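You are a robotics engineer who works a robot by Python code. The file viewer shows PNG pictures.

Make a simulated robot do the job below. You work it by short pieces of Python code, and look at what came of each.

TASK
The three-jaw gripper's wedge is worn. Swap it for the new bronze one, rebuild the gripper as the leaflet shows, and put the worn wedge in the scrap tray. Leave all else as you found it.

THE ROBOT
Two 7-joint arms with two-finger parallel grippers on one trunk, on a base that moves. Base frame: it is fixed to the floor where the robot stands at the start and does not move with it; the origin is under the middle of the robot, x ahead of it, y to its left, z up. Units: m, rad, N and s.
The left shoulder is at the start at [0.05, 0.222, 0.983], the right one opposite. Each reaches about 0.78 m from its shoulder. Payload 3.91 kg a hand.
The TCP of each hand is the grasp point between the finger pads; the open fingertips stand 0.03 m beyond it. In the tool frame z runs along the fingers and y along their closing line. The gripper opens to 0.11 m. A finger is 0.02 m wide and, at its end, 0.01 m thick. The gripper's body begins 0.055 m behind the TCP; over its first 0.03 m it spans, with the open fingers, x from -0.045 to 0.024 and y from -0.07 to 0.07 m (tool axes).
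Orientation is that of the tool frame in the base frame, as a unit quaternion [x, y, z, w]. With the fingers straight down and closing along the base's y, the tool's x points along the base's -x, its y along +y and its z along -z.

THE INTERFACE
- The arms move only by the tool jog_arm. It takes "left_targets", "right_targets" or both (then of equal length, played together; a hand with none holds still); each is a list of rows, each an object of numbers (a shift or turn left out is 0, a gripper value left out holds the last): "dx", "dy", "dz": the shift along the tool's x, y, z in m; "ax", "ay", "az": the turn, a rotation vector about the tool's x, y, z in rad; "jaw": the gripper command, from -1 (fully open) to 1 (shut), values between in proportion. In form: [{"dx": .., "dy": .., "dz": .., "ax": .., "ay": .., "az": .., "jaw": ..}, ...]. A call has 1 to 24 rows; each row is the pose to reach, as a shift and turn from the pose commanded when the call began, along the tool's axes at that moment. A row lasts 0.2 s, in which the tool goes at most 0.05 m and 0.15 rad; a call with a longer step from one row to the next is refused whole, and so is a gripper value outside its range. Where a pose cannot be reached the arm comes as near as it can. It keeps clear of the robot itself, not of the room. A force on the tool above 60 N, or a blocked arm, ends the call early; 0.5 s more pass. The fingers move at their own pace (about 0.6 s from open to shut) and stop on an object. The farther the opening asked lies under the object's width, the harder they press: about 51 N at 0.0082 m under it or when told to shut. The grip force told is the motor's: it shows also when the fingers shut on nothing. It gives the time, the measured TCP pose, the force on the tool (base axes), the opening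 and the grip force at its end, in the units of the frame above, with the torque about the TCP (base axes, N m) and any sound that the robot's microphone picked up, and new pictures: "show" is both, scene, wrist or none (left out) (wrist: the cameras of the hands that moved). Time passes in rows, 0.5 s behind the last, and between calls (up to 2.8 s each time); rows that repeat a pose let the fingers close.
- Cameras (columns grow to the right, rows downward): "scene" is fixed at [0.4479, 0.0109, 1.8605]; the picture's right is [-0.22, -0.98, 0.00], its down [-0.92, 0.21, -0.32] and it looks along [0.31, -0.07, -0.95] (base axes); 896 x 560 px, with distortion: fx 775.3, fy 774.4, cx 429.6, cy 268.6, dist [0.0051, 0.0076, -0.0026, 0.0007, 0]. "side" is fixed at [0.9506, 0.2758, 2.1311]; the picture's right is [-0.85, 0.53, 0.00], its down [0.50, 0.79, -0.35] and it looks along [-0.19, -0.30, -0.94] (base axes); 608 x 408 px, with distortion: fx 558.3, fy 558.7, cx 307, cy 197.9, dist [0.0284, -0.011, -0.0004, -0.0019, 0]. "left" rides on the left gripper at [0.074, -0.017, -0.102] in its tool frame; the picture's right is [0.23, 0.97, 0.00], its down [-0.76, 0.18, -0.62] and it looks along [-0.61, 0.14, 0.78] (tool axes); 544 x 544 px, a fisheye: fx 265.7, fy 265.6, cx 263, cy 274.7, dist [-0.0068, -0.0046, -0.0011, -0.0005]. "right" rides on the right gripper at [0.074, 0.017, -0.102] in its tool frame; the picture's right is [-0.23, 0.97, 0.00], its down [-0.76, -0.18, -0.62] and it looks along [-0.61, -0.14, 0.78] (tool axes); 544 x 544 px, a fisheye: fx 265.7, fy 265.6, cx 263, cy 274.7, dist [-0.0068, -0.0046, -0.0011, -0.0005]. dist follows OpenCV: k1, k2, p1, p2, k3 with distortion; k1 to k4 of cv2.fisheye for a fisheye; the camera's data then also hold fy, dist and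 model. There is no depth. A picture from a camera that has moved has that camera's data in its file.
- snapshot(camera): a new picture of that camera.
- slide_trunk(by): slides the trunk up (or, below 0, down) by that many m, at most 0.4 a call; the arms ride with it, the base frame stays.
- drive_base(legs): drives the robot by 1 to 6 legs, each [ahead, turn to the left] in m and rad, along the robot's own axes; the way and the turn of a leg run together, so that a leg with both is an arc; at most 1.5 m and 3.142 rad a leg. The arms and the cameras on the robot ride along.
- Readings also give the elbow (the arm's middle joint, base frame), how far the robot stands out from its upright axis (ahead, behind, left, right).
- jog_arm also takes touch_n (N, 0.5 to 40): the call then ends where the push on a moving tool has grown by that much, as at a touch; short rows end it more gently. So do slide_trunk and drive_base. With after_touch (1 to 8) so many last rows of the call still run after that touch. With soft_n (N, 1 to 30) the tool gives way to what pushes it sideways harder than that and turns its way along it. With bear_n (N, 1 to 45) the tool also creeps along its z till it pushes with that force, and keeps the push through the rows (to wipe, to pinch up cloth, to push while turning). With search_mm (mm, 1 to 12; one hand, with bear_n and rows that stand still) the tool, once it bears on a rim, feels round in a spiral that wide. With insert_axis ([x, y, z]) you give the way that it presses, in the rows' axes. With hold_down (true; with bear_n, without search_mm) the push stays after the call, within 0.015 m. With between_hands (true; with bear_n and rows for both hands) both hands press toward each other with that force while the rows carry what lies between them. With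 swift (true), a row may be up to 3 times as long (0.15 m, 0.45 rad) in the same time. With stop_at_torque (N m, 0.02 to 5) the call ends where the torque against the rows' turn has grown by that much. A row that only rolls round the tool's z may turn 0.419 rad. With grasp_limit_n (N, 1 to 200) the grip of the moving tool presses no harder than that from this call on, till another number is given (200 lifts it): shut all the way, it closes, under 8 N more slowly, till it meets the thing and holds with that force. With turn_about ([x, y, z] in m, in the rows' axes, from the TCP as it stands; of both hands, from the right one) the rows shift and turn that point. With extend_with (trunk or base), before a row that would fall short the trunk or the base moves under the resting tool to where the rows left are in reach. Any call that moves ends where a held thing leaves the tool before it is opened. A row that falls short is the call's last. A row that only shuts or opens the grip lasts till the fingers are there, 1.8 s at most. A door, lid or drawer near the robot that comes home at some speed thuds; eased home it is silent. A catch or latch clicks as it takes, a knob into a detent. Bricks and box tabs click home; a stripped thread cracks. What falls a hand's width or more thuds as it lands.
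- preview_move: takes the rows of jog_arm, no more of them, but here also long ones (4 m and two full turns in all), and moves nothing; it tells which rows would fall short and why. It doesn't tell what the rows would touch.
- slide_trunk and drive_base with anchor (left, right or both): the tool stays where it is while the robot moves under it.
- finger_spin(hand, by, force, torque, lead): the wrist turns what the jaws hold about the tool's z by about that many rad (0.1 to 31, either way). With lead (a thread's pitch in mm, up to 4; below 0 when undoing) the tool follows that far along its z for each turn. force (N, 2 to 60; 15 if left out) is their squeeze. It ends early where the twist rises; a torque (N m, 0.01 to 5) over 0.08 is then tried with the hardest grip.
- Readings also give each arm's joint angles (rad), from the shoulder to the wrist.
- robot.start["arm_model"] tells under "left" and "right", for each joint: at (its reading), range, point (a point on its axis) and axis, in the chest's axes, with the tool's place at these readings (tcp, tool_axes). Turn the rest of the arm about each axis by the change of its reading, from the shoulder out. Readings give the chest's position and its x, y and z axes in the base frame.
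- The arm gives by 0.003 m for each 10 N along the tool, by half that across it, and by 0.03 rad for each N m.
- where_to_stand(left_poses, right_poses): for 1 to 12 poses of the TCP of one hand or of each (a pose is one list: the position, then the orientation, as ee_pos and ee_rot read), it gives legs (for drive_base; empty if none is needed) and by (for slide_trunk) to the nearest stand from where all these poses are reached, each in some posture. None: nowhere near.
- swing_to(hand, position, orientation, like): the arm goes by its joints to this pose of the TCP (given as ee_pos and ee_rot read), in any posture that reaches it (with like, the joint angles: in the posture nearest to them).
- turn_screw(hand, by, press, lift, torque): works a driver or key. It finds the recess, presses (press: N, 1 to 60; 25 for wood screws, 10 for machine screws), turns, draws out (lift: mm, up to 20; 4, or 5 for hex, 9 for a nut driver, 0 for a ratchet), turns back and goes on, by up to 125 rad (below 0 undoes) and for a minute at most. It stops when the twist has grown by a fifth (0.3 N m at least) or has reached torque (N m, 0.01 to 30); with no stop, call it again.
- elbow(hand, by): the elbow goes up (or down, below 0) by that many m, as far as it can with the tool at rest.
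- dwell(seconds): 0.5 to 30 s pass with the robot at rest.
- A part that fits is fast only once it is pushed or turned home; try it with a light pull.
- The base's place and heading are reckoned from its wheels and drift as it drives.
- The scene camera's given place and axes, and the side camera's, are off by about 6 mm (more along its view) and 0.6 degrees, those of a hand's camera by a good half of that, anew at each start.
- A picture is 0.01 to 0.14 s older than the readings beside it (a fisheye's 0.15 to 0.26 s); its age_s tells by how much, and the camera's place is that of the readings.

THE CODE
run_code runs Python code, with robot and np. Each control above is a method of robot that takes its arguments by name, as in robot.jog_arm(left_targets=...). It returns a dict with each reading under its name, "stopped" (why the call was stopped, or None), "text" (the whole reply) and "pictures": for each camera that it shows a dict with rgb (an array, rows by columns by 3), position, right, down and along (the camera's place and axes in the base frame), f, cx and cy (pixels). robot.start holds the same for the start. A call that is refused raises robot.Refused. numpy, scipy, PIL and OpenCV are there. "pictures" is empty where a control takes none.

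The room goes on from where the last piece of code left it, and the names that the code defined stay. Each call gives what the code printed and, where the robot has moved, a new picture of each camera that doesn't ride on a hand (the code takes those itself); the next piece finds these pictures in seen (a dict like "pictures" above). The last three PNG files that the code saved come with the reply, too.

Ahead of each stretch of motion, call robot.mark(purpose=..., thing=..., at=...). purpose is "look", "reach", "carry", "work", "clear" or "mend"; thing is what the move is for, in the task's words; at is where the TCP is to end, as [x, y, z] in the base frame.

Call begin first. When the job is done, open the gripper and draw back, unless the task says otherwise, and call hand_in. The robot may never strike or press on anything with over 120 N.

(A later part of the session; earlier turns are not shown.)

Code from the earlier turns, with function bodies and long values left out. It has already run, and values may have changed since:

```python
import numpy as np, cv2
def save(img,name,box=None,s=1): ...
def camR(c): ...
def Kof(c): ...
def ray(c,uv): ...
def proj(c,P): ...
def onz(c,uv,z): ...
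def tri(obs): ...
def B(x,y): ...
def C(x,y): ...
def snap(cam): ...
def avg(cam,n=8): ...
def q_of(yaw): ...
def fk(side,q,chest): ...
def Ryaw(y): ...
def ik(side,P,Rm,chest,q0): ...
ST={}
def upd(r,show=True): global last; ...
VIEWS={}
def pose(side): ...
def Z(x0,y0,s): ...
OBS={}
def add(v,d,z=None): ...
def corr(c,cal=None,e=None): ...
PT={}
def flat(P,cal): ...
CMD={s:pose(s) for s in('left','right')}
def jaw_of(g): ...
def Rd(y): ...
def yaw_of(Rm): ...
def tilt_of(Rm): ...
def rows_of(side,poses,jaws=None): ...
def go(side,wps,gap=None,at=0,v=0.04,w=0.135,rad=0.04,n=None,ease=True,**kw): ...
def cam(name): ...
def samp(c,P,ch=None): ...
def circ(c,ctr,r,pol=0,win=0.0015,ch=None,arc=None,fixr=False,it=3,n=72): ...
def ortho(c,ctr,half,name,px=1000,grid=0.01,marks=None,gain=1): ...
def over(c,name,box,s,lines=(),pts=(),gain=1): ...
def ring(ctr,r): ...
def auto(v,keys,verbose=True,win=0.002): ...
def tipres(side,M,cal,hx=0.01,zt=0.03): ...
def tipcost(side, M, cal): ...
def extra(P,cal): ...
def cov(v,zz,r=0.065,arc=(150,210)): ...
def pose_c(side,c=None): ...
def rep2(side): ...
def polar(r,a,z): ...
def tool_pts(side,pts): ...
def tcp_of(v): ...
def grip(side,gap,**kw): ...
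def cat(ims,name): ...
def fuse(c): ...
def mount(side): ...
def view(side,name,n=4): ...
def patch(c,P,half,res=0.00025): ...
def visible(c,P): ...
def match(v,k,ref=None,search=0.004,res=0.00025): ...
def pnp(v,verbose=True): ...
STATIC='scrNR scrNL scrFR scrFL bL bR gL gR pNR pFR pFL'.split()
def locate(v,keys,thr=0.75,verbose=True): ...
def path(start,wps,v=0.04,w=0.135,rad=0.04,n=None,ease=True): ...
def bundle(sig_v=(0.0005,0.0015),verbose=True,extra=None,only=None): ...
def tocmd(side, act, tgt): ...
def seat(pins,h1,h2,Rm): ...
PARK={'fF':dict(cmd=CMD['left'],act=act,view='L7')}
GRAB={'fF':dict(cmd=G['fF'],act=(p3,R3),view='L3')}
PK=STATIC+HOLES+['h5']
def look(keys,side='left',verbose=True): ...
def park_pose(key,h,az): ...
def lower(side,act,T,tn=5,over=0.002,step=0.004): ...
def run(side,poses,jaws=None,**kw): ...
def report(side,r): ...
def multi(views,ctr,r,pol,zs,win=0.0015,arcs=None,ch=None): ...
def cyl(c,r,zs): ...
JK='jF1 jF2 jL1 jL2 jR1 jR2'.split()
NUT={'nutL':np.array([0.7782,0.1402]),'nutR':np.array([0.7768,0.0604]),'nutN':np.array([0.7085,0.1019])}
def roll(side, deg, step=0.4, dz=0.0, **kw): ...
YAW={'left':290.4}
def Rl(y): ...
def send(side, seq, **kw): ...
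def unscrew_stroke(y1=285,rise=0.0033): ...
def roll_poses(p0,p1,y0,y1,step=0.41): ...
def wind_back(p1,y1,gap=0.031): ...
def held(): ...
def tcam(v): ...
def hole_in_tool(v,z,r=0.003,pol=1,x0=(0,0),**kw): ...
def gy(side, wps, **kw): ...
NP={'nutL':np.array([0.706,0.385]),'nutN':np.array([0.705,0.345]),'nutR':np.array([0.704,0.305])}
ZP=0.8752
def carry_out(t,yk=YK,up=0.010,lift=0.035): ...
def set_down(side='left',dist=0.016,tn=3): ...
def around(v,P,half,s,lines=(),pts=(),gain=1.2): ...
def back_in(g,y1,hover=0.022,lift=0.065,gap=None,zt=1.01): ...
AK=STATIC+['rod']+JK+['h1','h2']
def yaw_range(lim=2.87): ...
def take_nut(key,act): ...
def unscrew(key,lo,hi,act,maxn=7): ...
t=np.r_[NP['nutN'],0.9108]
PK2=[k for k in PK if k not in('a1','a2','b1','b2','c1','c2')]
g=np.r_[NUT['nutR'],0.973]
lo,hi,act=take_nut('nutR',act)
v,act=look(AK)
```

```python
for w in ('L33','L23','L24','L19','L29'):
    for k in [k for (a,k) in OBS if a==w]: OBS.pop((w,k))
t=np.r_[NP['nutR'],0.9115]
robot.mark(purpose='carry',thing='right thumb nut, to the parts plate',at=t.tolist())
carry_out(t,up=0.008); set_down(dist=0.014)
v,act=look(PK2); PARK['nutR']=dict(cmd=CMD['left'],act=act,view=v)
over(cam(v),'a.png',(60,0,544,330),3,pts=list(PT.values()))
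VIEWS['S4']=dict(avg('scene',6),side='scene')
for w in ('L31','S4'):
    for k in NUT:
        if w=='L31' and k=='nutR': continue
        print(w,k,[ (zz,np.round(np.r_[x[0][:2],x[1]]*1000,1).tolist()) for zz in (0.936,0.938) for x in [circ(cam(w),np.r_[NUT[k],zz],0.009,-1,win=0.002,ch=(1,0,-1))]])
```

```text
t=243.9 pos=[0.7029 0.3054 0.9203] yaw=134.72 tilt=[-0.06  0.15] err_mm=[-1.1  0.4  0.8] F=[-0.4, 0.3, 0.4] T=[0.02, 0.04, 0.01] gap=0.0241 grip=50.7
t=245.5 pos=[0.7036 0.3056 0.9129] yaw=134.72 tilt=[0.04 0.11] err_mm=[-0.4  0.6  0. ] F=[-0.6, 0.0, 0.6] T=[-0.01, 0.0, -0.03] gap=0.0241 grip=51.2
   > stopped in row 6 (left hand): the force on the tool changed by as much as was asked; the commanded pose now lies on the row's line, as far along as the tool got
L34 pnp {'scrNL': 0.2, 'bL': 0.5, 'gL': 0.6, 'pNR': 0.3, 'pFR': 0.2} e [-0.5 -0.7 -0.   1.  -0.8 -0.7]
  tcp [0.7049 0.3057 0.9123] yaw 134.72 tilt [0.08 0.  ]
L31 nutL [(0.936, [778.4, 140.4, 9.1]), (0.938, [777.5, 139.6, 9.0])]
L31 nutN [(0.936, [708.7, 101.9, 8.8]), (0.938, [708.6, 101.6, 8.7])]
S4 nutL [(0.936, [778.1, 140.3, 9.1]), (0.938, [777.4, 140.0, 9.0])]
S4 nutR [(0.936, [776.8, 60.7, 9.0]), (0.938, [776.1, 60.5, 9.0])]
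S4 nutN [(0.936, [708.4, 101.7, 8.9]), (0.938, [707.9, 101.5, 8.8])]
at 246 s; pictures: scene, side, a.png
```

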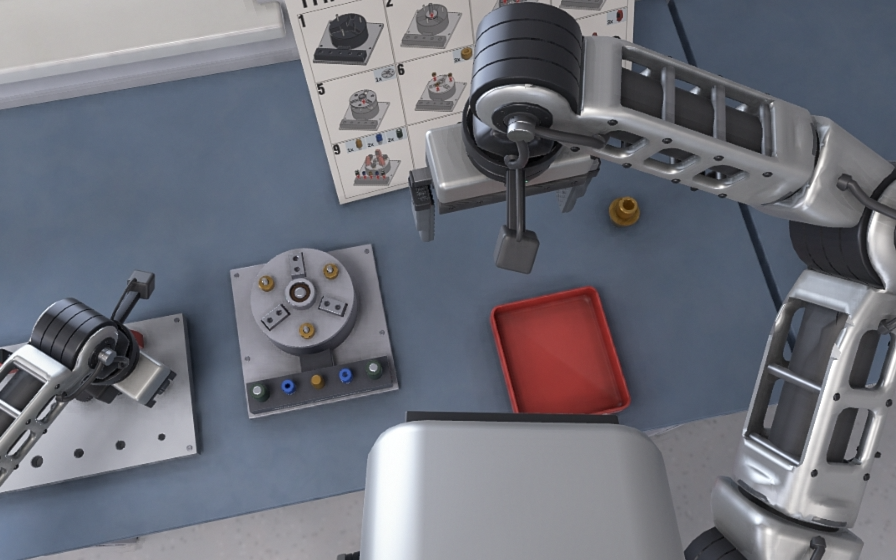

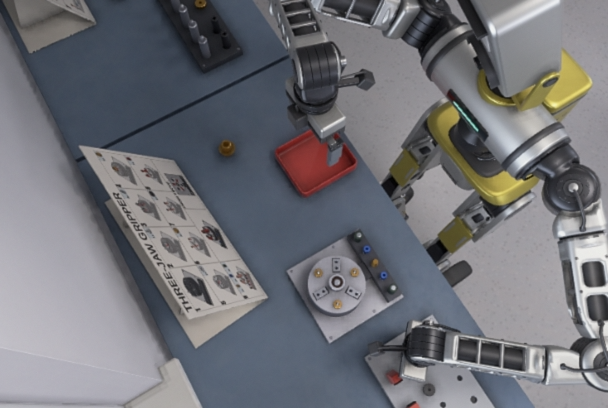

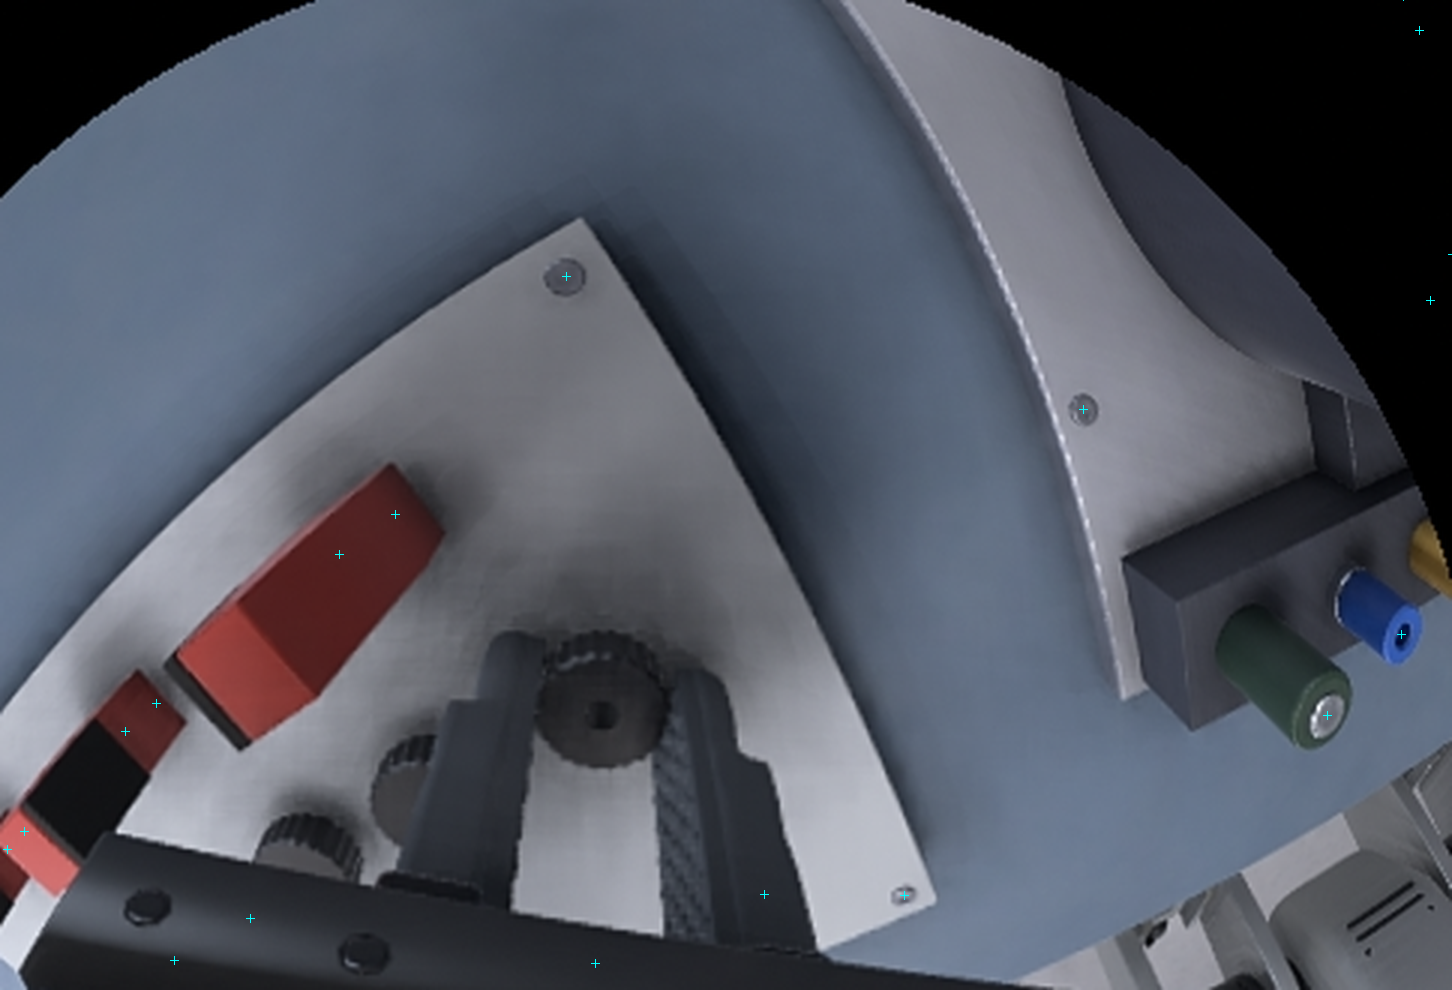

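```python
def reach(g,y1,lift=0.065,zt=1.005,gap=None,appr=0.035,at=4,vend=0.014):
    p=CMD['left'][0]; y0=YAW['left']; f=lambda s:y0+(y1-y0)*s; g=np.array(g,float)
    z1=max(p[2]+lift,0); 
    wps=[(p+[0,0,0.022],f(0.02)),(np.r_[p[:2]+(g-p)[:2]*0.08,z1],f(0.15)),(np.r_[p[:2]+(g-p)[:2]*0.5,zt],f(0.55)),(np.r_[g[:2],max(g[2]+appr+0.012,min(zt,g[2]+0.07))],f(0.97)),(g+[0,0,appr*0.7],y1),(g,y1)]
    return gy('left',wps,v=[0.03,0.04,0.045,0.045,0.035,0.02,vend],w=0.147,rad=[0.008,0.03,0.06,0.02,0.005],gap=gap,at=at)
SY={'nutN':152,'nutR':118.7,'nutL':58.7}
SP={'nutN':np.array([0.661,0.385]),'nutR':np.array([0.660,0.345]),'nutL':np.array([0.659,0.305])}
def to_spacer(key,prev):
    robot.mark(purpose='clear',thing=prev,at=(CMD['left'][0]+[0,0,0.05]).tolist())
    grip('left',ST['left_finger_gap']+0.009)
    g=np.r_[NUT[key],0.9608]
    robot.mark(purpose='reach',thing='brass spacer on the cover',at=g.tolist())
    reach(g,SY[key],gap=0.027)
    v,act=look(AK); print('offset',np.r_[NUT[key],0.960]-act[0])
    over(cam(v),'a.png',(160,140,340,300),6,lines=cyl(NUT[key],0.009,(0.9275,0.9365)),gain=1.4)
    return v,act
v,act=to_spacer('nutN','right thumb nut')
```

```text
t=246.1 pos=[0.7035 0.3057 0.9128] yaw=134.72 tilt=[0.04 0.11] err_mm=[-0.5  0.7 -0.1] F=[-0.5, 0.5, -0.2] T=[0.01, 0.01, 0.01] gap=0.0333 grip=0.1
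t=248.6 pos=[0.708  0.1046 0.9614] yaw=151.76 tilt=[-0.36 -0.03] err_mm=[-0.8  2.8  0.6] F=[-0.5, 0.4, 1.0] T=[-0.03, 0.0, 0.02] gap=0.0268 grip=0.0
L35 pnp {'scrNR': 0.2, 'scrFR': 0.6, 'scrFL': 0.1, 'gR': 0.3, 'pFR': 0.1, 'rod': 0.4, 'jF1': 0.8, 'jF2': 0.4, 'jL1': 0.2, 'jL2': 0.6, 'jR1': 0.9, 'jR2': 0.9} e [-0.2 -0.8 -0.2  1.8 -0.9 -2.2]
  tcp [0.7091 0.1034 0.9605] yaw 151.86 tilt [-0.18  0.16]
offset [-0.0003 -0.0016 -0.0005]
at 249 s; pictures: scene, side, a.png
```

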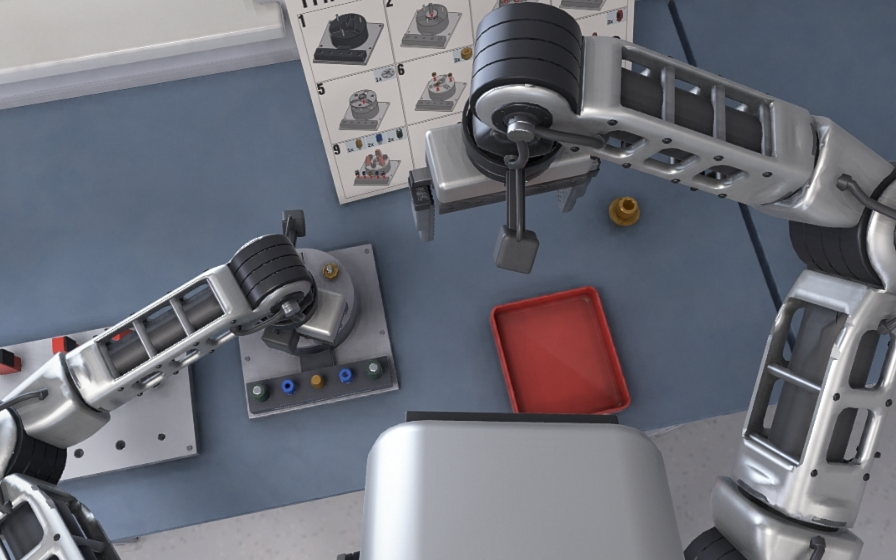

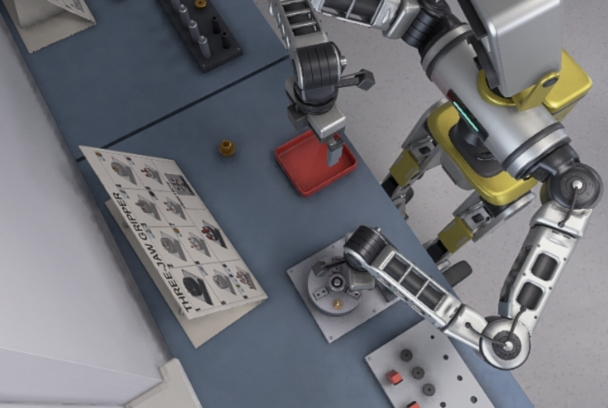

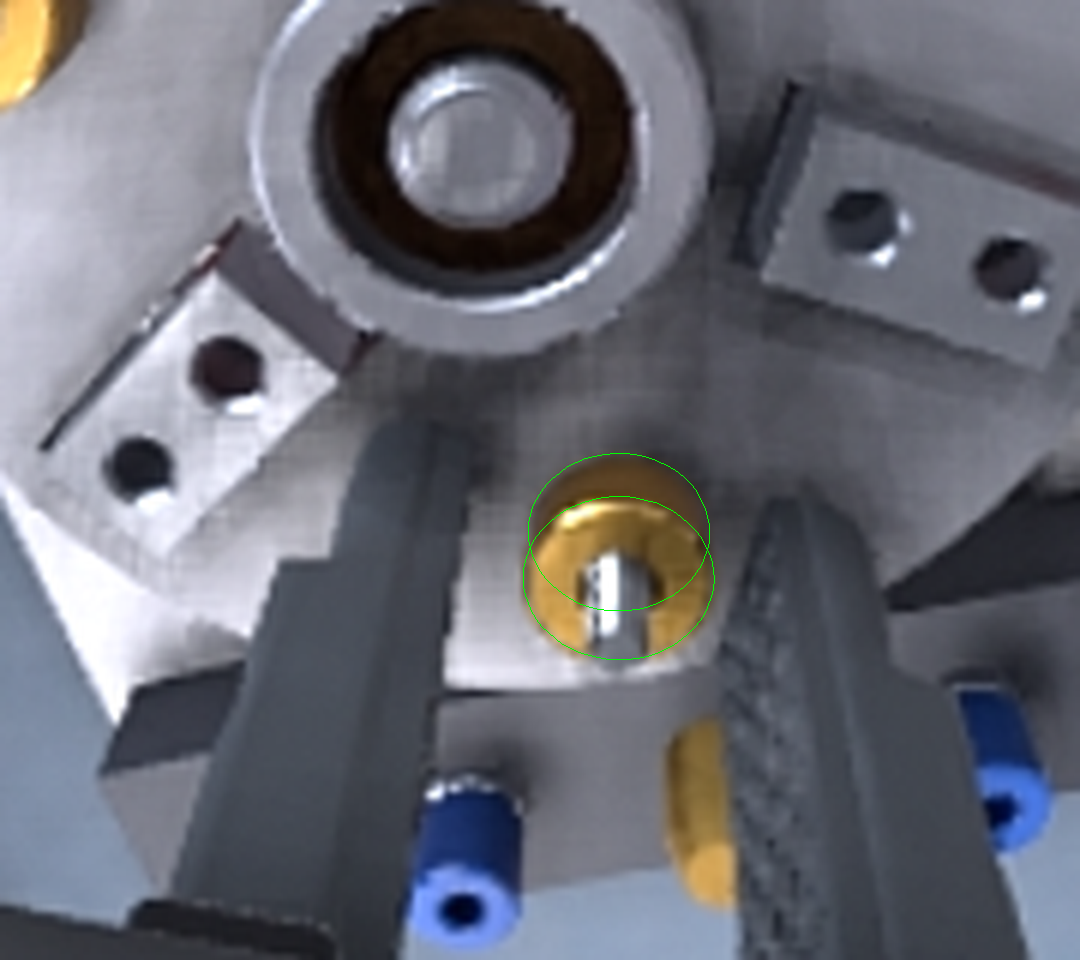

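```python
def shut_at(act,P,side='left'):
    pc=CMD[side][0]+(np.array(P)-act[0]); Rc=CMD[side][1]
    if np.abs(np.array(P)-act[0]).max()<0.0005: return run(side,[CMD[side]],[1.0])
    return run(side,[(pc,Rc),(pc,Rc)],[None,1.0])
def carry(t,y1,lift=0.055,up=0.008,slow=0.026,zt=None,appr=0.05,vend=0.02):
    p=CMD['left'][0]; y0=YAW['left']; f=lambda s:y0+(y1-y0)*s; t=np.array(t,float)
    zt=zt or p[2]+lift
    wps=[(p+[0,0,slow],CMD['left'][1]),(p+[0,0,lift],f(0.05)),(np.r_[(p[:2]+t[:2])/2,zt],f(0.5)),(t+[0,0,up+appr+0.012],f(0.97)),(t+[0,0,up+0.015],y1),(t+[0,0,up],y1)]
    r=go('left',wps,v=[0.012,0.03,0.045,0.045,0.04,vend,0.012],w=0.147,rad=[0.004,0.025,0.06,0.025,0.004]); YAW['left']=y1; return r
def spacer_out(key,act):
    shut_at(act,np.r_[NUT[key],0.9598])
    assert abs(ST['left_finger_gap']-0.0175)<0.0025
    v,act=look(AK); GRAB['sp'+key]=dict(cmd=CMD['left'],act=act,view=v)
    t=np.r_[SP[key],act[0][2]-0.9275+ZP]
    robot.mark(purpose='carry',thing='brass spacer, to the parts plate',at=t.tolist())
    carry(t,SY[key],up=0.007); set_down(dist=0.013)
    v,act=look(PK2); PARK['sp'+key]=dict(cmd=CMD['left'],act=act,view=v); print('expected z',t[2])
    over(cam(v),'b.png',(160,140,340,300),5,lines=cyl(act[0],0.009,(ZP,ZP+0.009)),gain=1.4)
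spacer_out('nutN',act)
```

```text
t=249.3 pos=[0.7078 0.1012 0.9598] yaw=151.76 tilt=[-0.25 -0.06] err_mm=[-0.7  1.  -0.3] F=[0.4, 0.5, 2.4] T=[-0.04, -0.01, 0.0] gap=0.0166 grip=51.0
L36 pnp {'scrNR': 0.3, 'scrFR': 0.4, 'scrFL': 0.1, 'bR': 0.4, 'gR': 0.2, 'pFR': 0.1, 'rod': 0.4, 'jF1': 0.9, 'jF2': 0.5, 'jL1': 0.3, 'jL2': 0.6, 'jR1': 0.9, 'jR2': 0.8} e [-0.3 -0.5 -0.5  2.  -0.9 -2.4]
  tcp [0.7093 0.1016 0.9597] yaw 151.83 tilt [-0.1  0.1]
t=252.5 pos=[0.6607 0.3861 0.9136] yaw=151.76 tilt=[-0.36 -0.03] err_mm=[-0.3  1.1 -0.8] F=[0.4, 0.7, -0.3] T=[-0.02, 0.03, -0.02] gap=0.0166 grip=51.3
t=253.4 pos=[0.6606 0.386  0.9135] yaw=151.76 tilt=[-0.36 -0.03] err_mm=[-0.4  1.   0. ] F=[-0.2, 0.3, -0.6] T=[-0.01, 0.01, -0.01] gap=0.0166 grip=50.9
   > stopped in row 2 (left hand): the force on the tool changed by as much as was asked; the commanded pose now lies on the row's line, as far along as the tool got
L37 pnp {'pNR': 0.5, 'h1': 0.2, 'h2': 0.3, 'h4': 0.1, 'm1': 0.5, 'm2': 0.3, 'm3': 0.4} e [ 0.1 -0.7 -1.4  0.9 -1.  -1.9]
  tcp [0.6618 0.386  0.9141] yaw 151.86 tilt [-0.19  0.18]
expected z 0.9074470405603917
at 253 s; pictures: scene, side, b.png
```

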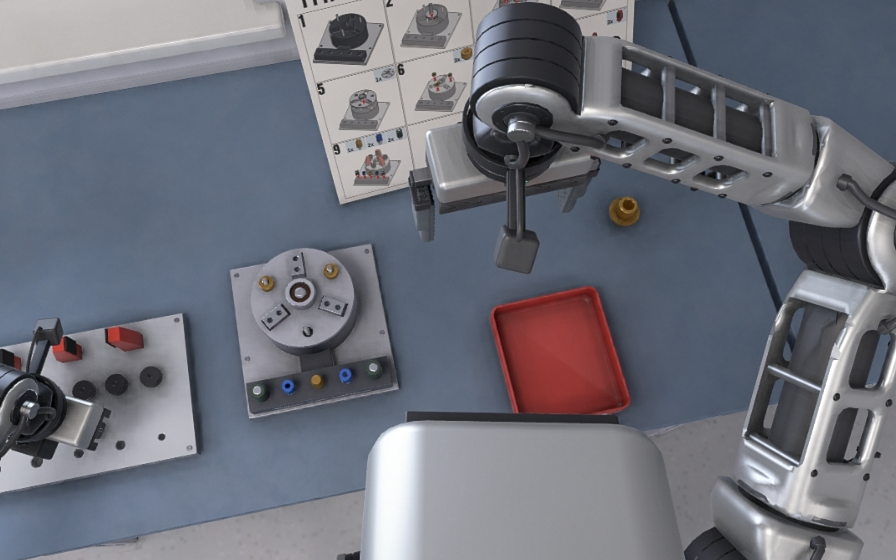

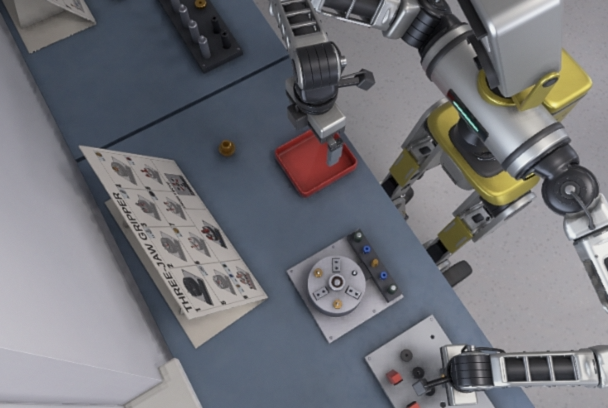

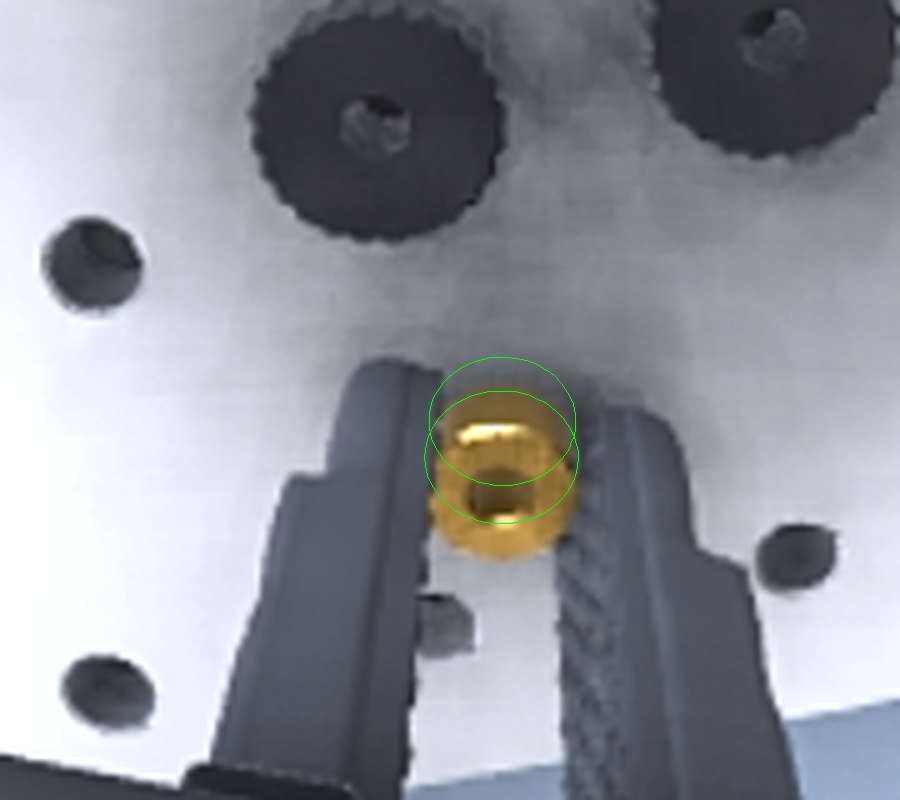

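```python
def set_down(side='left',dist=0.013,tn=5):
    p,Rm=CMD[side]
    return run(side,[(p-[0,0,d],Rm) for d in np.arange(0.002,dist+1e-6,0.002)],touch_n=tn)
set_down(dist=0.010)
v,act=look(PK2); PARK['spnutN']=dict(cmd=CMD['left'],act=act,view=v)
over(cam(v),'b.png',(160,140,340,300),5,lines=cyl(act[0],0.009,(ZP,ZP+0.009)),gain=1.4)
for k in NUT:
    w='L37'; print(k,PARK[k]['act'][0],[(zz,np.round(np.r_[x[0][:2],x[1]]*1000,1).tolist()) for zz in (0.889,0.891,0.893) for x in [circ(cam(w),np.r_[PARK[k]['act'][0][:2],zz],0.0122,1,win=0.002)]])
```

```text
t=254.5 pos=[0.6605 0.3859 0.9135] yaw=151.76 tilt=[-0.36 -0.03] err_mm=[-0.5  0.9  0. ] F=[0.0, -0.4, 0.7] T=[-0.01, 0.03, -0.01] gap=0.0166 grip=50.7
   > stopped in row 3 (left hand): the force on the tool changed by as much as was asked; the commanded pose now lies on the row's line, as far along as the tool got
L38 pnp {'pNR': 0.7, 'h1': 0.1, 'h2': 0.3, 'h4': 0.1, 'm1': 0.5, 'm2': 0.4, 'm3': 0.3} e [ 0.1 -0.7 -1.4  1.  -0.8 -1.1]
  tcp [0.6617 0.3858 0.9141] yaw 151.83 tilt [-0.19  0.14]
nutL [0.7061 0.387  0.9108] [(0.889, [705.4, 387.0, 12.8]), (0.891, [705.9, 386.6, 12.6]), (0.893, [706.3, 386.3, 12.4])]
nutR [0.7049 0.3057 0.9123] [(0.889, [704.9, 303.6, 12.4]), (0.891, [705.4, 304.5, 12.2]), (0.893, [705.9, 305.4, 12.0])]
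nutN [0.7062 0.3466 0.9118] [(0.889, [704.5, 346.6, 12.5]), (0.891, [705.0, 346.9, 12.3]), (0.893, [705.5, 347.1, 12.1])]
at 254 s; pictures: scene, side, b.png
```

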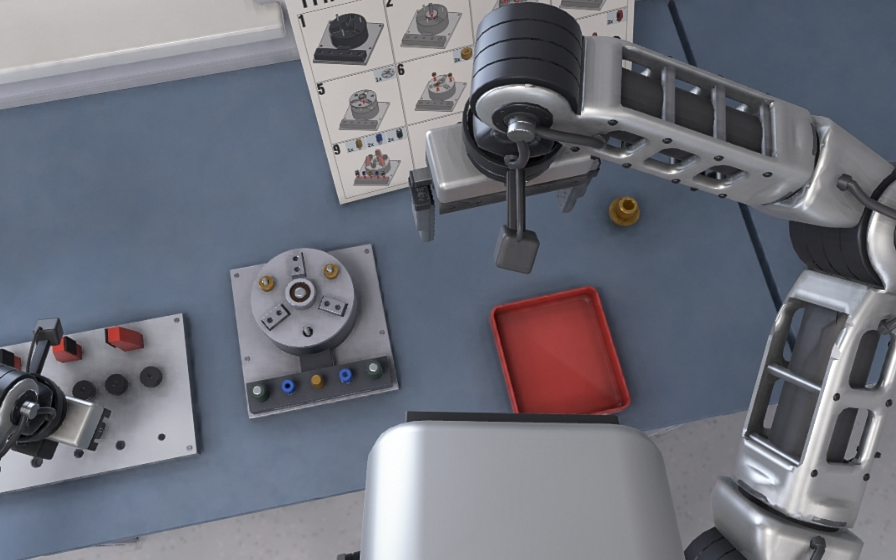

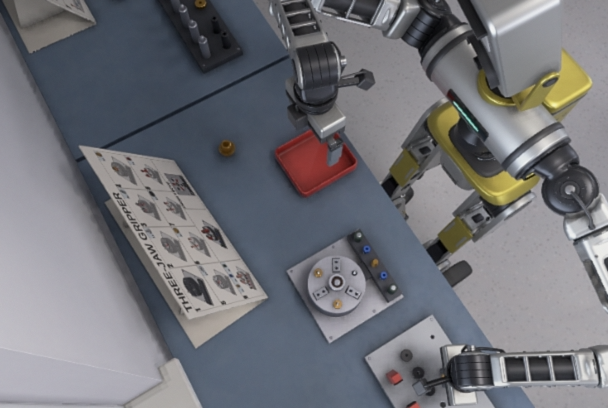

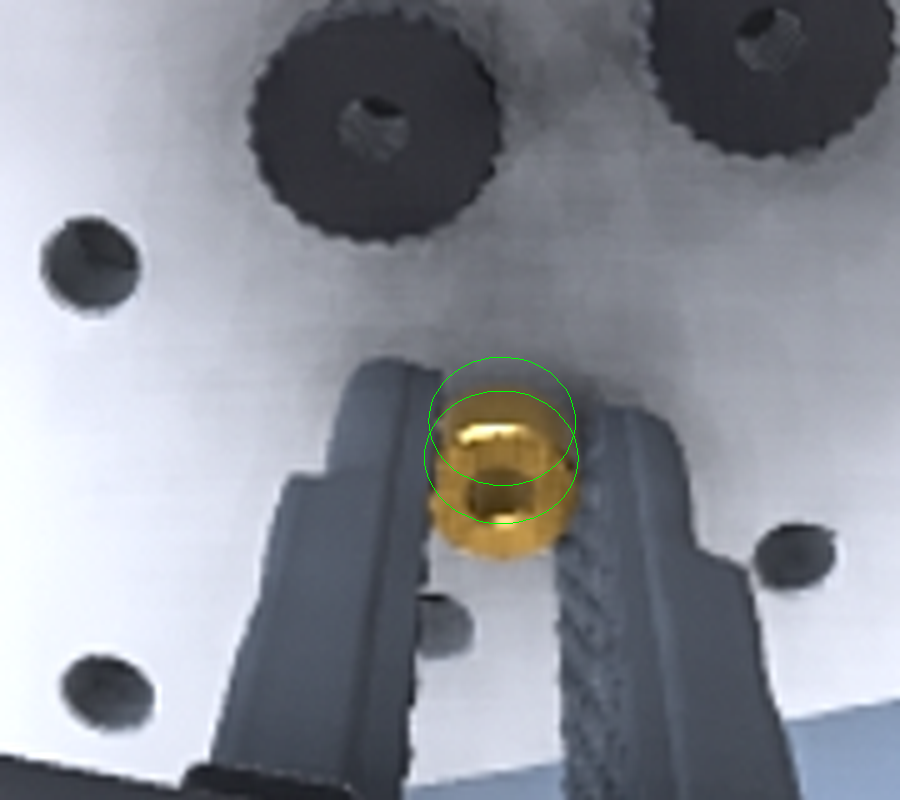

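```python
VIEWS['S5']=dict(avg('scene',6),side='scene'); VIEWS['D5']=dict(avg('side',6),side='side'); view('right','R5',6); locate('R5',STATIC+['rod']+JK+['h1','h2','h3'])
P=np.r_[NUT['nutN'],0.93]; L=cyl(NUT['nutN'],0.006,(0.9275,))
cat([around('S5',P,16,16,lines=L),around('R5',P,12,21,lines=L),around('D5',P,10,25,lines=L)],'a.png')
P=np.r_[act[0][:2],0.885]; pp=[np.r_[act[0][:2],zz] for zz in(0.875,0.881,0.891)]
cat([around('R5',P,16,20,pts=pp),around('D5',P,16,20,pts=pp)],'b.png')
```

```text
R5 pnp {'scrNR': 0.3, 'scrNL': 0.2, 'scrFR': 0.6, 'scrFL': 0.1, 'bL': 0.3, 'bR': 0.3, 'gL': 0.1, 'gR': 0.1, 'pNR': 0.5, 'pFR': 0.1, 'rod': 0.1, 'jF1': 0.1, 'jF2': 0.2, 'jL1': 0.1, 'jL2': 0.1, 'jR1': 0.0, 'jR2': 0.0} e [ 0.2 -0.1  0.4 -0.4 -0.2 -0.5]
  tcp [ 0.6907 -0.1023  1.2589] yaw 0.28 tilt [0.08 0.02]
at 254 s; pictures: a.png, b.png
```

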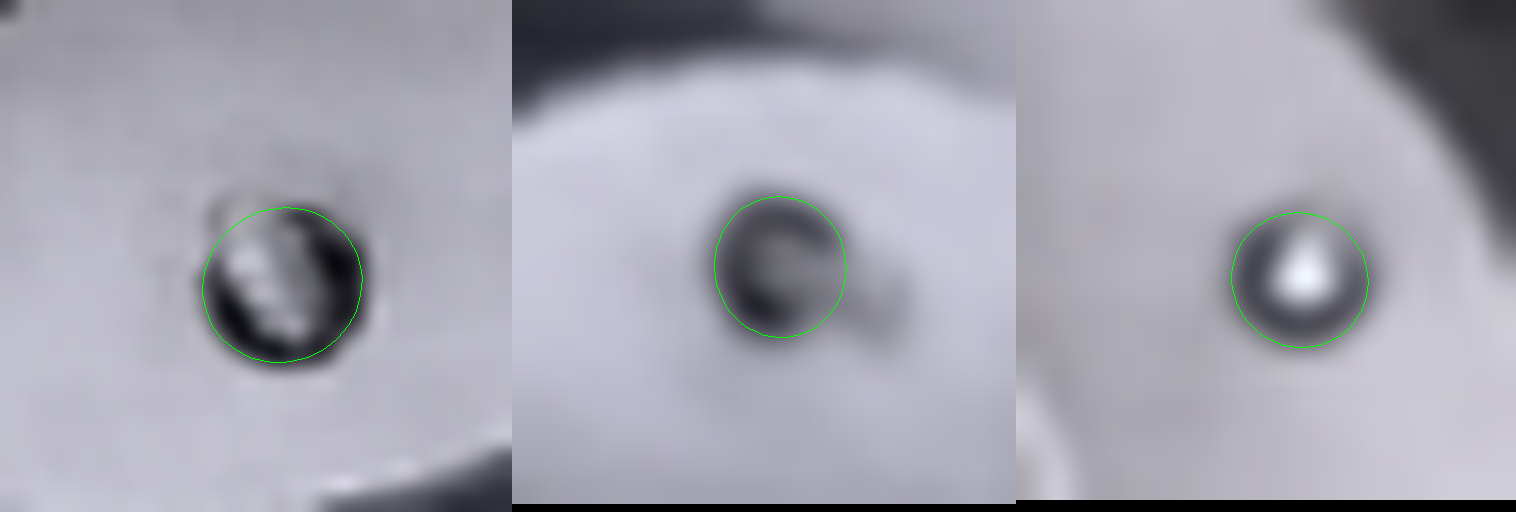

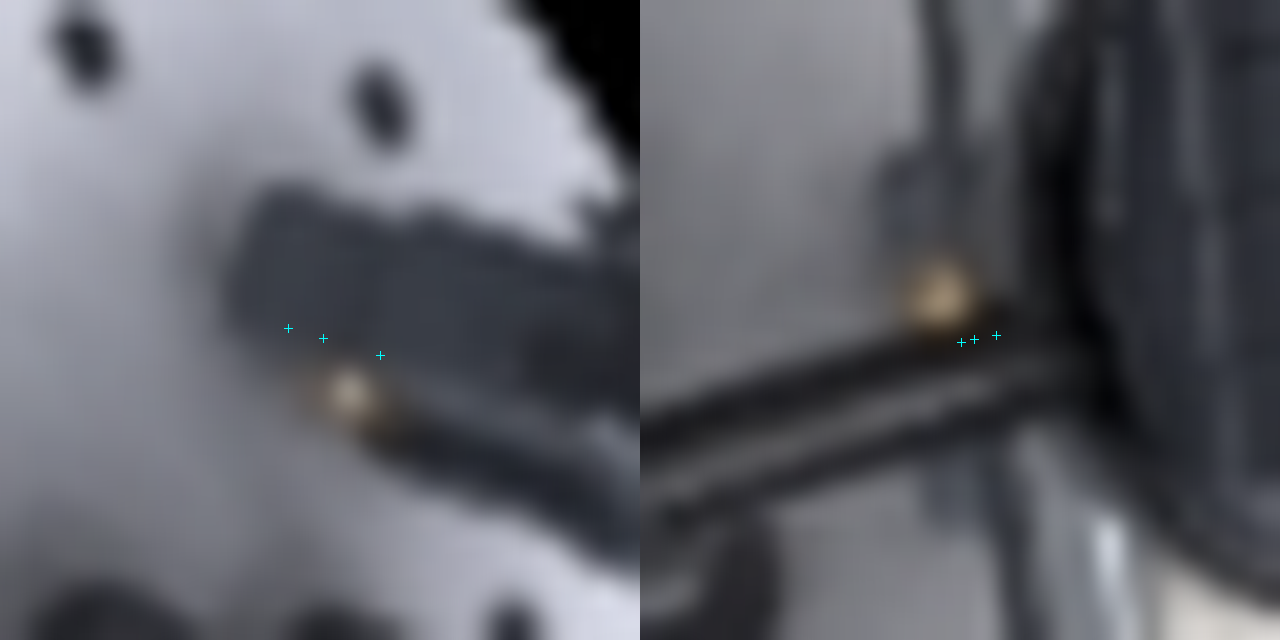

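```python
def shift_px(v1,v2,box,pad=6):
    a=VIEWS[v1]['rgb'][box[1]:box[3],box[0]:box[2]].astype(np.float32); b=VIEWS[v2]['rgb'][box[1]-pad:box[3]+pad,box[0]-pad:box[2]+pad].astype(np.float32)
    f=lambda x:cv2.resize((x[...,0]-x[...,2])/(x.sum(2)+60),None,fx=4,fy=4,interpolation=cv2.INTER_CUBIC)
    m=cv2.matchTemplate(f(b),f(a),cv2.TM_CCOEFF_NORMED); i,j=np.unravel_index(m.argmax(),m.shape)
    return (j/4-pad,i/4-pad,float(m.max()))
print(shift_px('L36',v,(244,212,278,256)))
ga=GRAB['spnutN']['act']
SPT={'nutN':ga[1].T@(np.r_[NUT['nutN'],0.9275]-ga[0])}; print(SPT)
def sp_outer(v,zt): 
    c=dict(tcam(v)); x=c['rgb']; g=(x[...,0]-x[...,2])/(x.sum(2)+60)*255; c['rgb']=np.repeat(g[...,None],3,2)
    return circ(c,[0,0,zt],0.009,-1,win=0.002,arc=(120,240),fixr=True), circ(c,[0,0,zt+0.009],0.009,-1,win=0.002,arc=(-50,50),fixr=True)
print(sp_outer('L36',SPT['nutN'][2]-0.009),sp_outer(v,SPT['nutN'][2]-0.009))
MH={'nutN':'m1','nutR':'m2','nutL':'m3'}
def sp_pose(key,P,Rm=None):
    Rm=Rd(SY[key]) if Rm is None else Rm
    o=SPT[key].copy(); o[1]=0
    return np.array(P)-Rm@o,Rm
T=sp_pose('nutN',PT['m1']); print(T[0])
robot.mark(purpose='carry',thing='brass spacer, to its hole in the parts plate',at=T[0].tolist())
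pc,Rc=tocmd('left',act,T); p=CMD['left'][0]
go('left',[(p+[0,0,0.03],CMD['left'][1]),(pc+[0,0,0.038],Rc),(pc+[0,0,0.012],Rc)],v=[0.02,0.03,0.03,0.015],rad=0.015)
v,act=look([k for k in PK2 if k!='m1']); print('to hole',T[0]-act[0])
over(cam(v),'b.png',(160,140,340,300),5,lines=cyl(PT['m1'],0.006,(ZP,)),gain=1.4)
```

```text
(np.float64(0.0), np.float64(0.25), 0.7620461583137512)
{'nutN': array([-0.0005,  0.    ,  0.0322])}
((array([-0.0003,  0.    ,  0.0232]), 0.009, np.float64(0.058177848171075366)), (array([-0.0005,  0.    ,  0.0322]), 0.009, np.float64(0.08476377320919537))) ((array([-0.0002,  0.0002,  0.0232]), 0.009, np.float64(0.08885919037574827)), (array([-0.0006,  0.0001,  0.0322]), 0.009, np.float64(0.05400265582606713)))
[0.6965 0.4269 0.9072]
t=256.2 pos=[0.696  0.4276 0.9189] yaw=151.76 tilt=[-0.03 -0.11] err_mm=[0.3 1.5 0.3] F=[-0.3, -0.2, -0.4] T=[-0.01, -0.01, 0.01] gap=0.0166 grip=51.0
L39 pnp {'pNR': 0.5, 'pFL': 0.6, 'h1': 0.1, 'h2': 0.3, 'm2': 0.1, 'm3': 0.1} e [-0.6 -0.  -1.4  0.6 -1.6 -1.5]
  tcp [0.697  0.4276 0.9204] yaw 151.82 tilt [ 0.03 -0.01]
to hole [-0.0005 -0.0007 -0.0132]
at 256 s; pictures: scene, side, b.png
```

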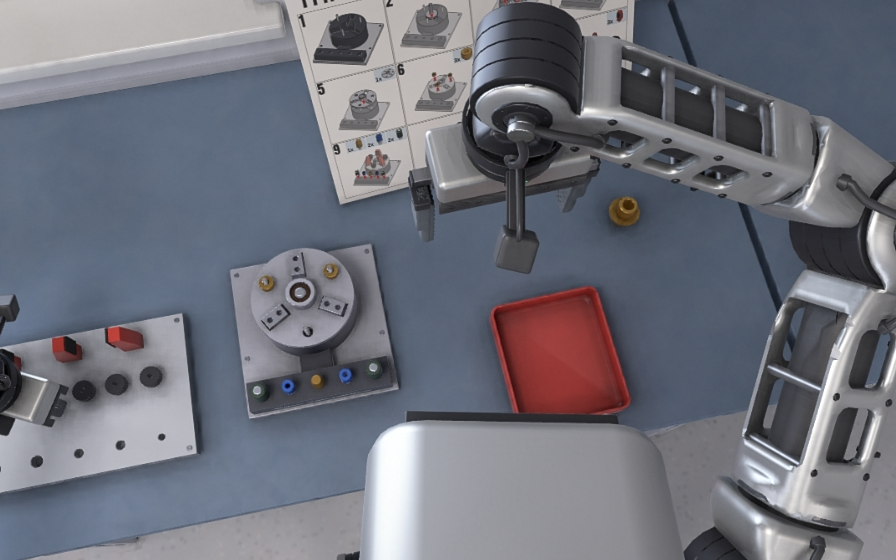

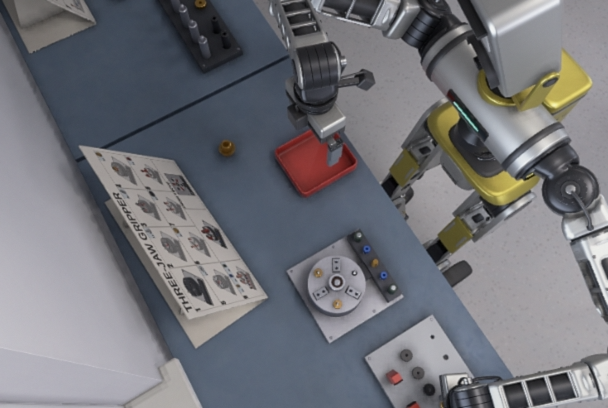

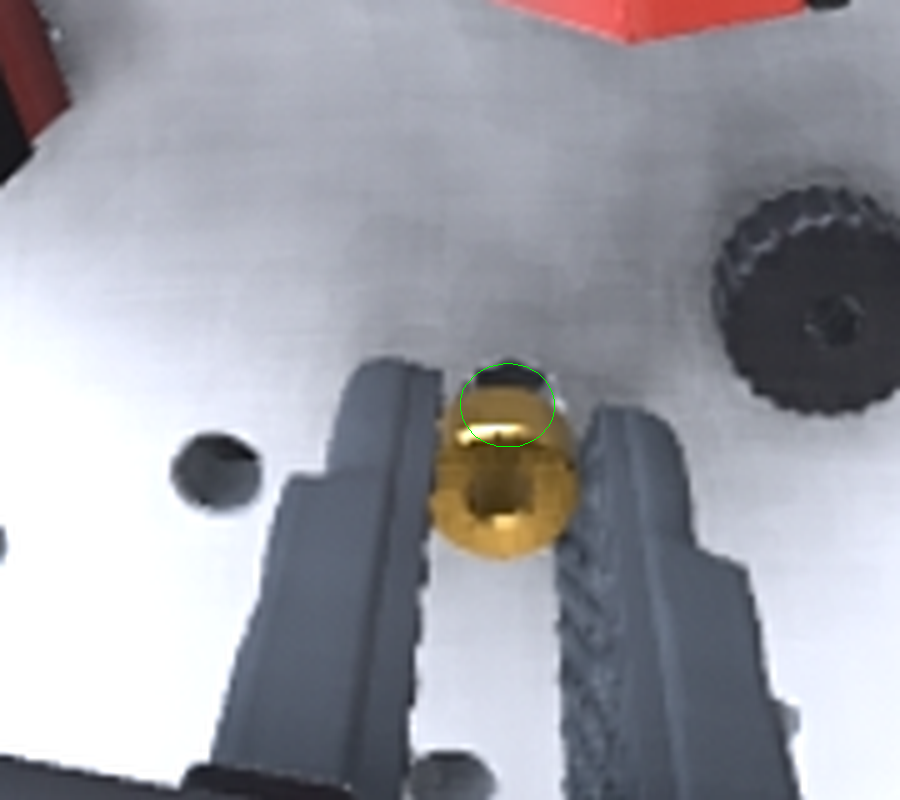

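```python
lower('left',act,T,tn=5,over=0.002,step=0.003)
v,act=look([k for k in PK2 if k!='m1']); print('to seat',T[0]-act[0])
PARK['spnutN']=dict(cmd=CMD['left'],act=act,view=v)
over(cam(v),'b.png',(160,140,340,300),5,lines=cyl(PT['m1'],0.009,(ZP,)),gain=1.4)
```

```text
t=258.1 pos=[0.6946 0.4266 0.9077] yaw=152.23 tilt=[ 0.11 -0.03] err_mm=[-0.6  1.2  0. ] F=[0.9, -0.5, -0.2] T=[0.02, 0.01, 0.04] gap=0.0166 grip=51.4
   > stopped in row 6 (left hand): the force on the tool changed by as much as was asked; the commanded pose now lies on the row's line, as far along as the tool got
L40 pnp {'pNR': 0.5, 'pFL': 0.4, 'h1': 0.1, 'h2': 0.3, 'm2': 0.2, 'm3': 0.2} e [ 0.2 -0.4 -1.   0.6 -0.4 -1. ]
  tcp [0.6962 0.4264 0.9082] yaw 152.35 tilt [ 0.16 -0.03]
to seat [ 0.0003  0.0005 -0.001 ]
at 258 s; pictures: scene, side, b.png
```

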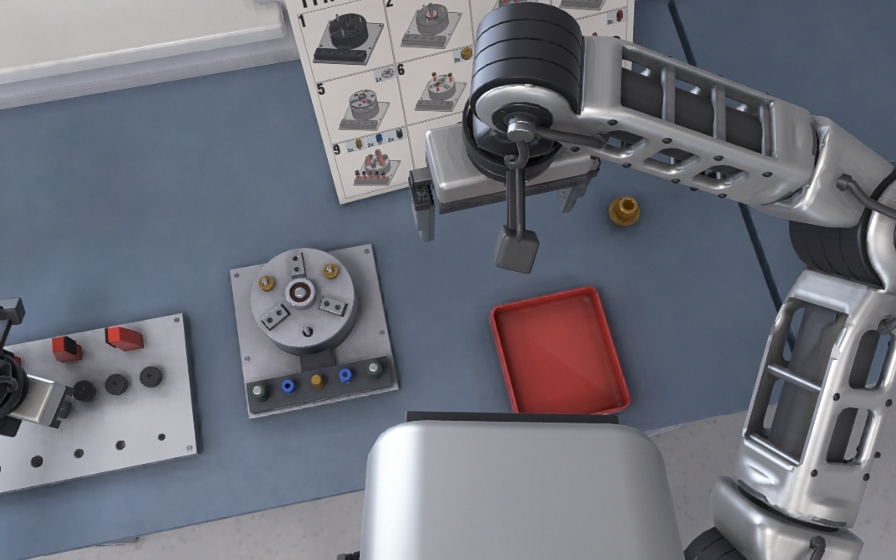

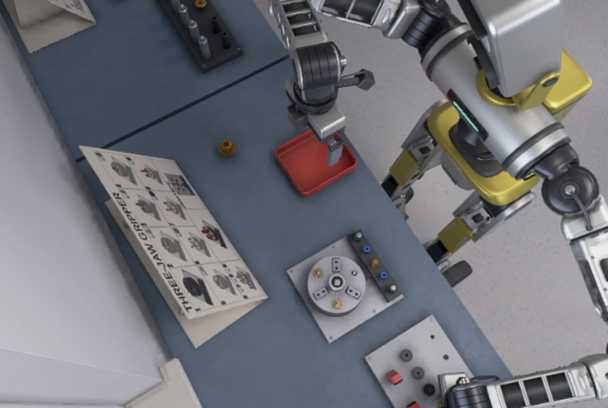

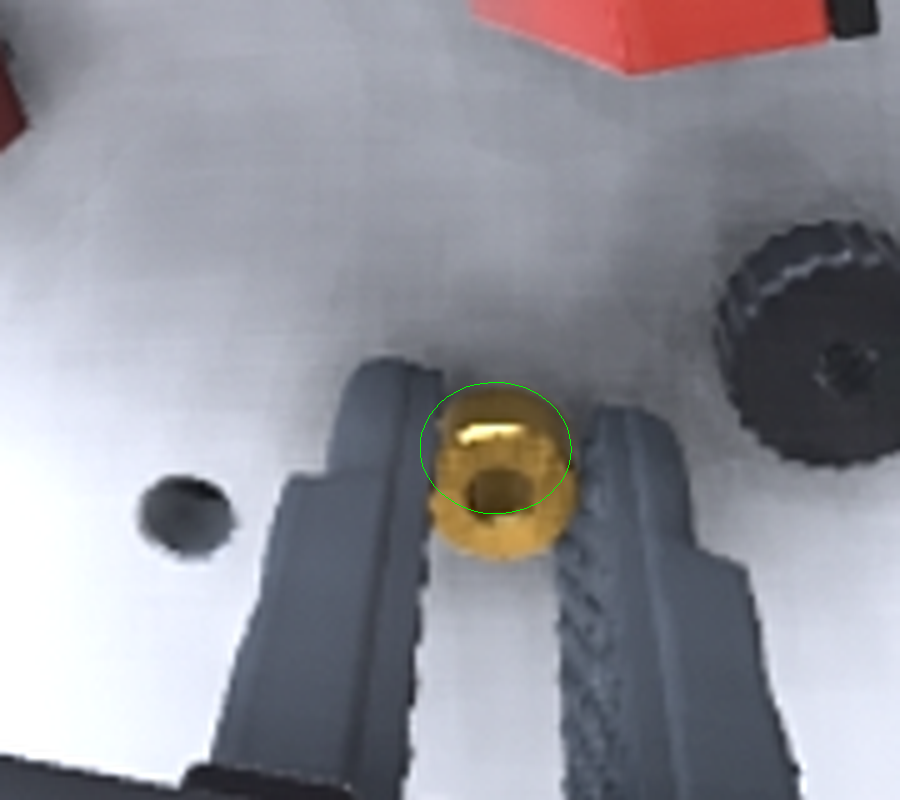

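```python
def spacer_out(key,act):
    shut_at(act,np.r_[NUT[key],0.9598])
    assert abs(ST['left_finger_gap']-0.0175)<0.0025
    v,act=look(AK,verbose=False); GRAB['sp'+key]=dict(cmd=CMD['left'],act=act,view=v)
    SPT[key]=act[1].T@(np.r_[NUT[key],0.9275]-act[0]); o=sp_outer(v,SPT[key][2]-0.009); print('in tool',SPT[key],o[0][0],o[1][0])
    SPT[key][0]=(o[0][0][0]+o[1][0][0])/2
    T=sp_pose(key,PT[MH[key]])
    robot.mark(purpose='carry',thing='brass spacer, to its hole in the parts plate',at=T[0].tolist())
    carry(T[0],SY[key],up=0.013,lift=0.06)
    v,act=look([k for k in PK2 if k!=MH[key]]); print('to hole',T[0]-act[0])
    assert np.abs((T[0]-act[0])[:2]).max()<0.004
    lower('left',act,T,tn=5,over=0.002,step=0.003)
    v,act=look([k for k in PK2 if k!=MH[key]]); print('to seat',T[0]-act[0])
    PARK['sp'+key]=dict(cmd=CMD['left'],act=act,view=v)
    over(cam(v),'b.png',(160,140,340,300),5,lines=cyl(PT[MH[key]],0.009,(ZP,)),gain=1.4)
    return T,act
PK2=[k for k in PK2 if k!='m1']
v,act=to_spacer('nutR','brass spacer')
assert np.abs(np.r_[NUT['nutR'],0.960]-act[0]).max()<0.0035
T,act=spacer_out('nutR',act)
```

```text
t=258.6 pos=[0.6945 0.4265 0.9077] yaw=152.23 tilt=[ 0.11 -0.03] err_mm=[-0.7  1.1  0. ] F=[-0.2, -1.1, 0.0] T=[0.02, 0.02, 0.01] gap=0.0255 grip=0.0
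t=261.7 pos=[0.7757 0.0623 0.9606] yaw=118.82 tilt=[0.22 0.14] err_mm=[-1.2  1.9 -0.2] F=[-0.1, 0.6, 1.2] T=[0.01, -0.03, -0.04] gap=0.0267 grip=0.1
L41 pnp {'scrNR': 0.1, 'scrFR': 0.1, 'scrFL': 0.1, 'gR': 0.0, 'jF2': 0.1} e [-0.2  0.6  0.3 -0.8 -0.2 -0.6]
  tcp [0.7754 0.062  0.9603] yaw 118.91 tilt [0.11 0.14]
offset [ 0.0015 -0.0016 -0.0003]
t=262.4 pos=[0.7774 0.059  0.9603] yaw=118.41 tilt=[0.06 0.1 ] err_mm=[-1.   0.2 -0. ] F=[-0.9, -0.9, 0.0] T=[0.03, -0.03, 0.0] gap=0.0164 grip=50.6
in tool [-0.0012 -0.0003  0.0324] [-0.0016  0.0005  0.0234] [-0.0013 -0.      0.0324]
t=265.9 pos=[0.6966 0.4657 0.9212] yaw=118.41 tilt=[0.06 0.1 ] err_mm=[-1.  -0.2  0.9] F=[0.2, -0.1, -0.8] T=[-0.01, 0.0, 0.01] gap=0.0164 grip=51.0
L43 pnp {'pFL': 0.1, 'h1': 0.2, 'h2': 0.2, 'h3': 0.1, 'h4': 0.2} e [-0.7 -0.2 -0.9  0.7 -0.7 -0.2]
  tcp [0.6981 0.4652 0.9209] yaw 118.43 tilt [0.1  0.13]
to hole [-0.0005  0.0007 -0.0136]
t=267.8 pos=[0.6958 0.4658 0.9074] yaw=118.92 tilt=[-0.04  0.16] err_mm=[-1.2 -0.8  0. ] F=[-0.5, -0.1, 0.4] T=[-0.02, -0.02, -0.04] gap=0.0164 grip=51.1
   > stopped in row 6 (left hand): the force on the tool changed by as much as was asked; the commanded pose now lies on the row's line, as far along as the tool got
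L44 pnp {'pFL': 0.2, 'h1': 0.2, 'h2': 0.2, 'h3': 0.1, 'h4': 0.2} e [-1.2 -0.1 -0.5  0.4 -1.1  0.2]
  tcp [0.6975 0.4665 0.9082] yaw 118.91 tilt [0.03 0.08]
to seat [ 0.0001 -0.0006 -0.0009]
at 268 s; pictures: scene, side, a.png, b.png
```

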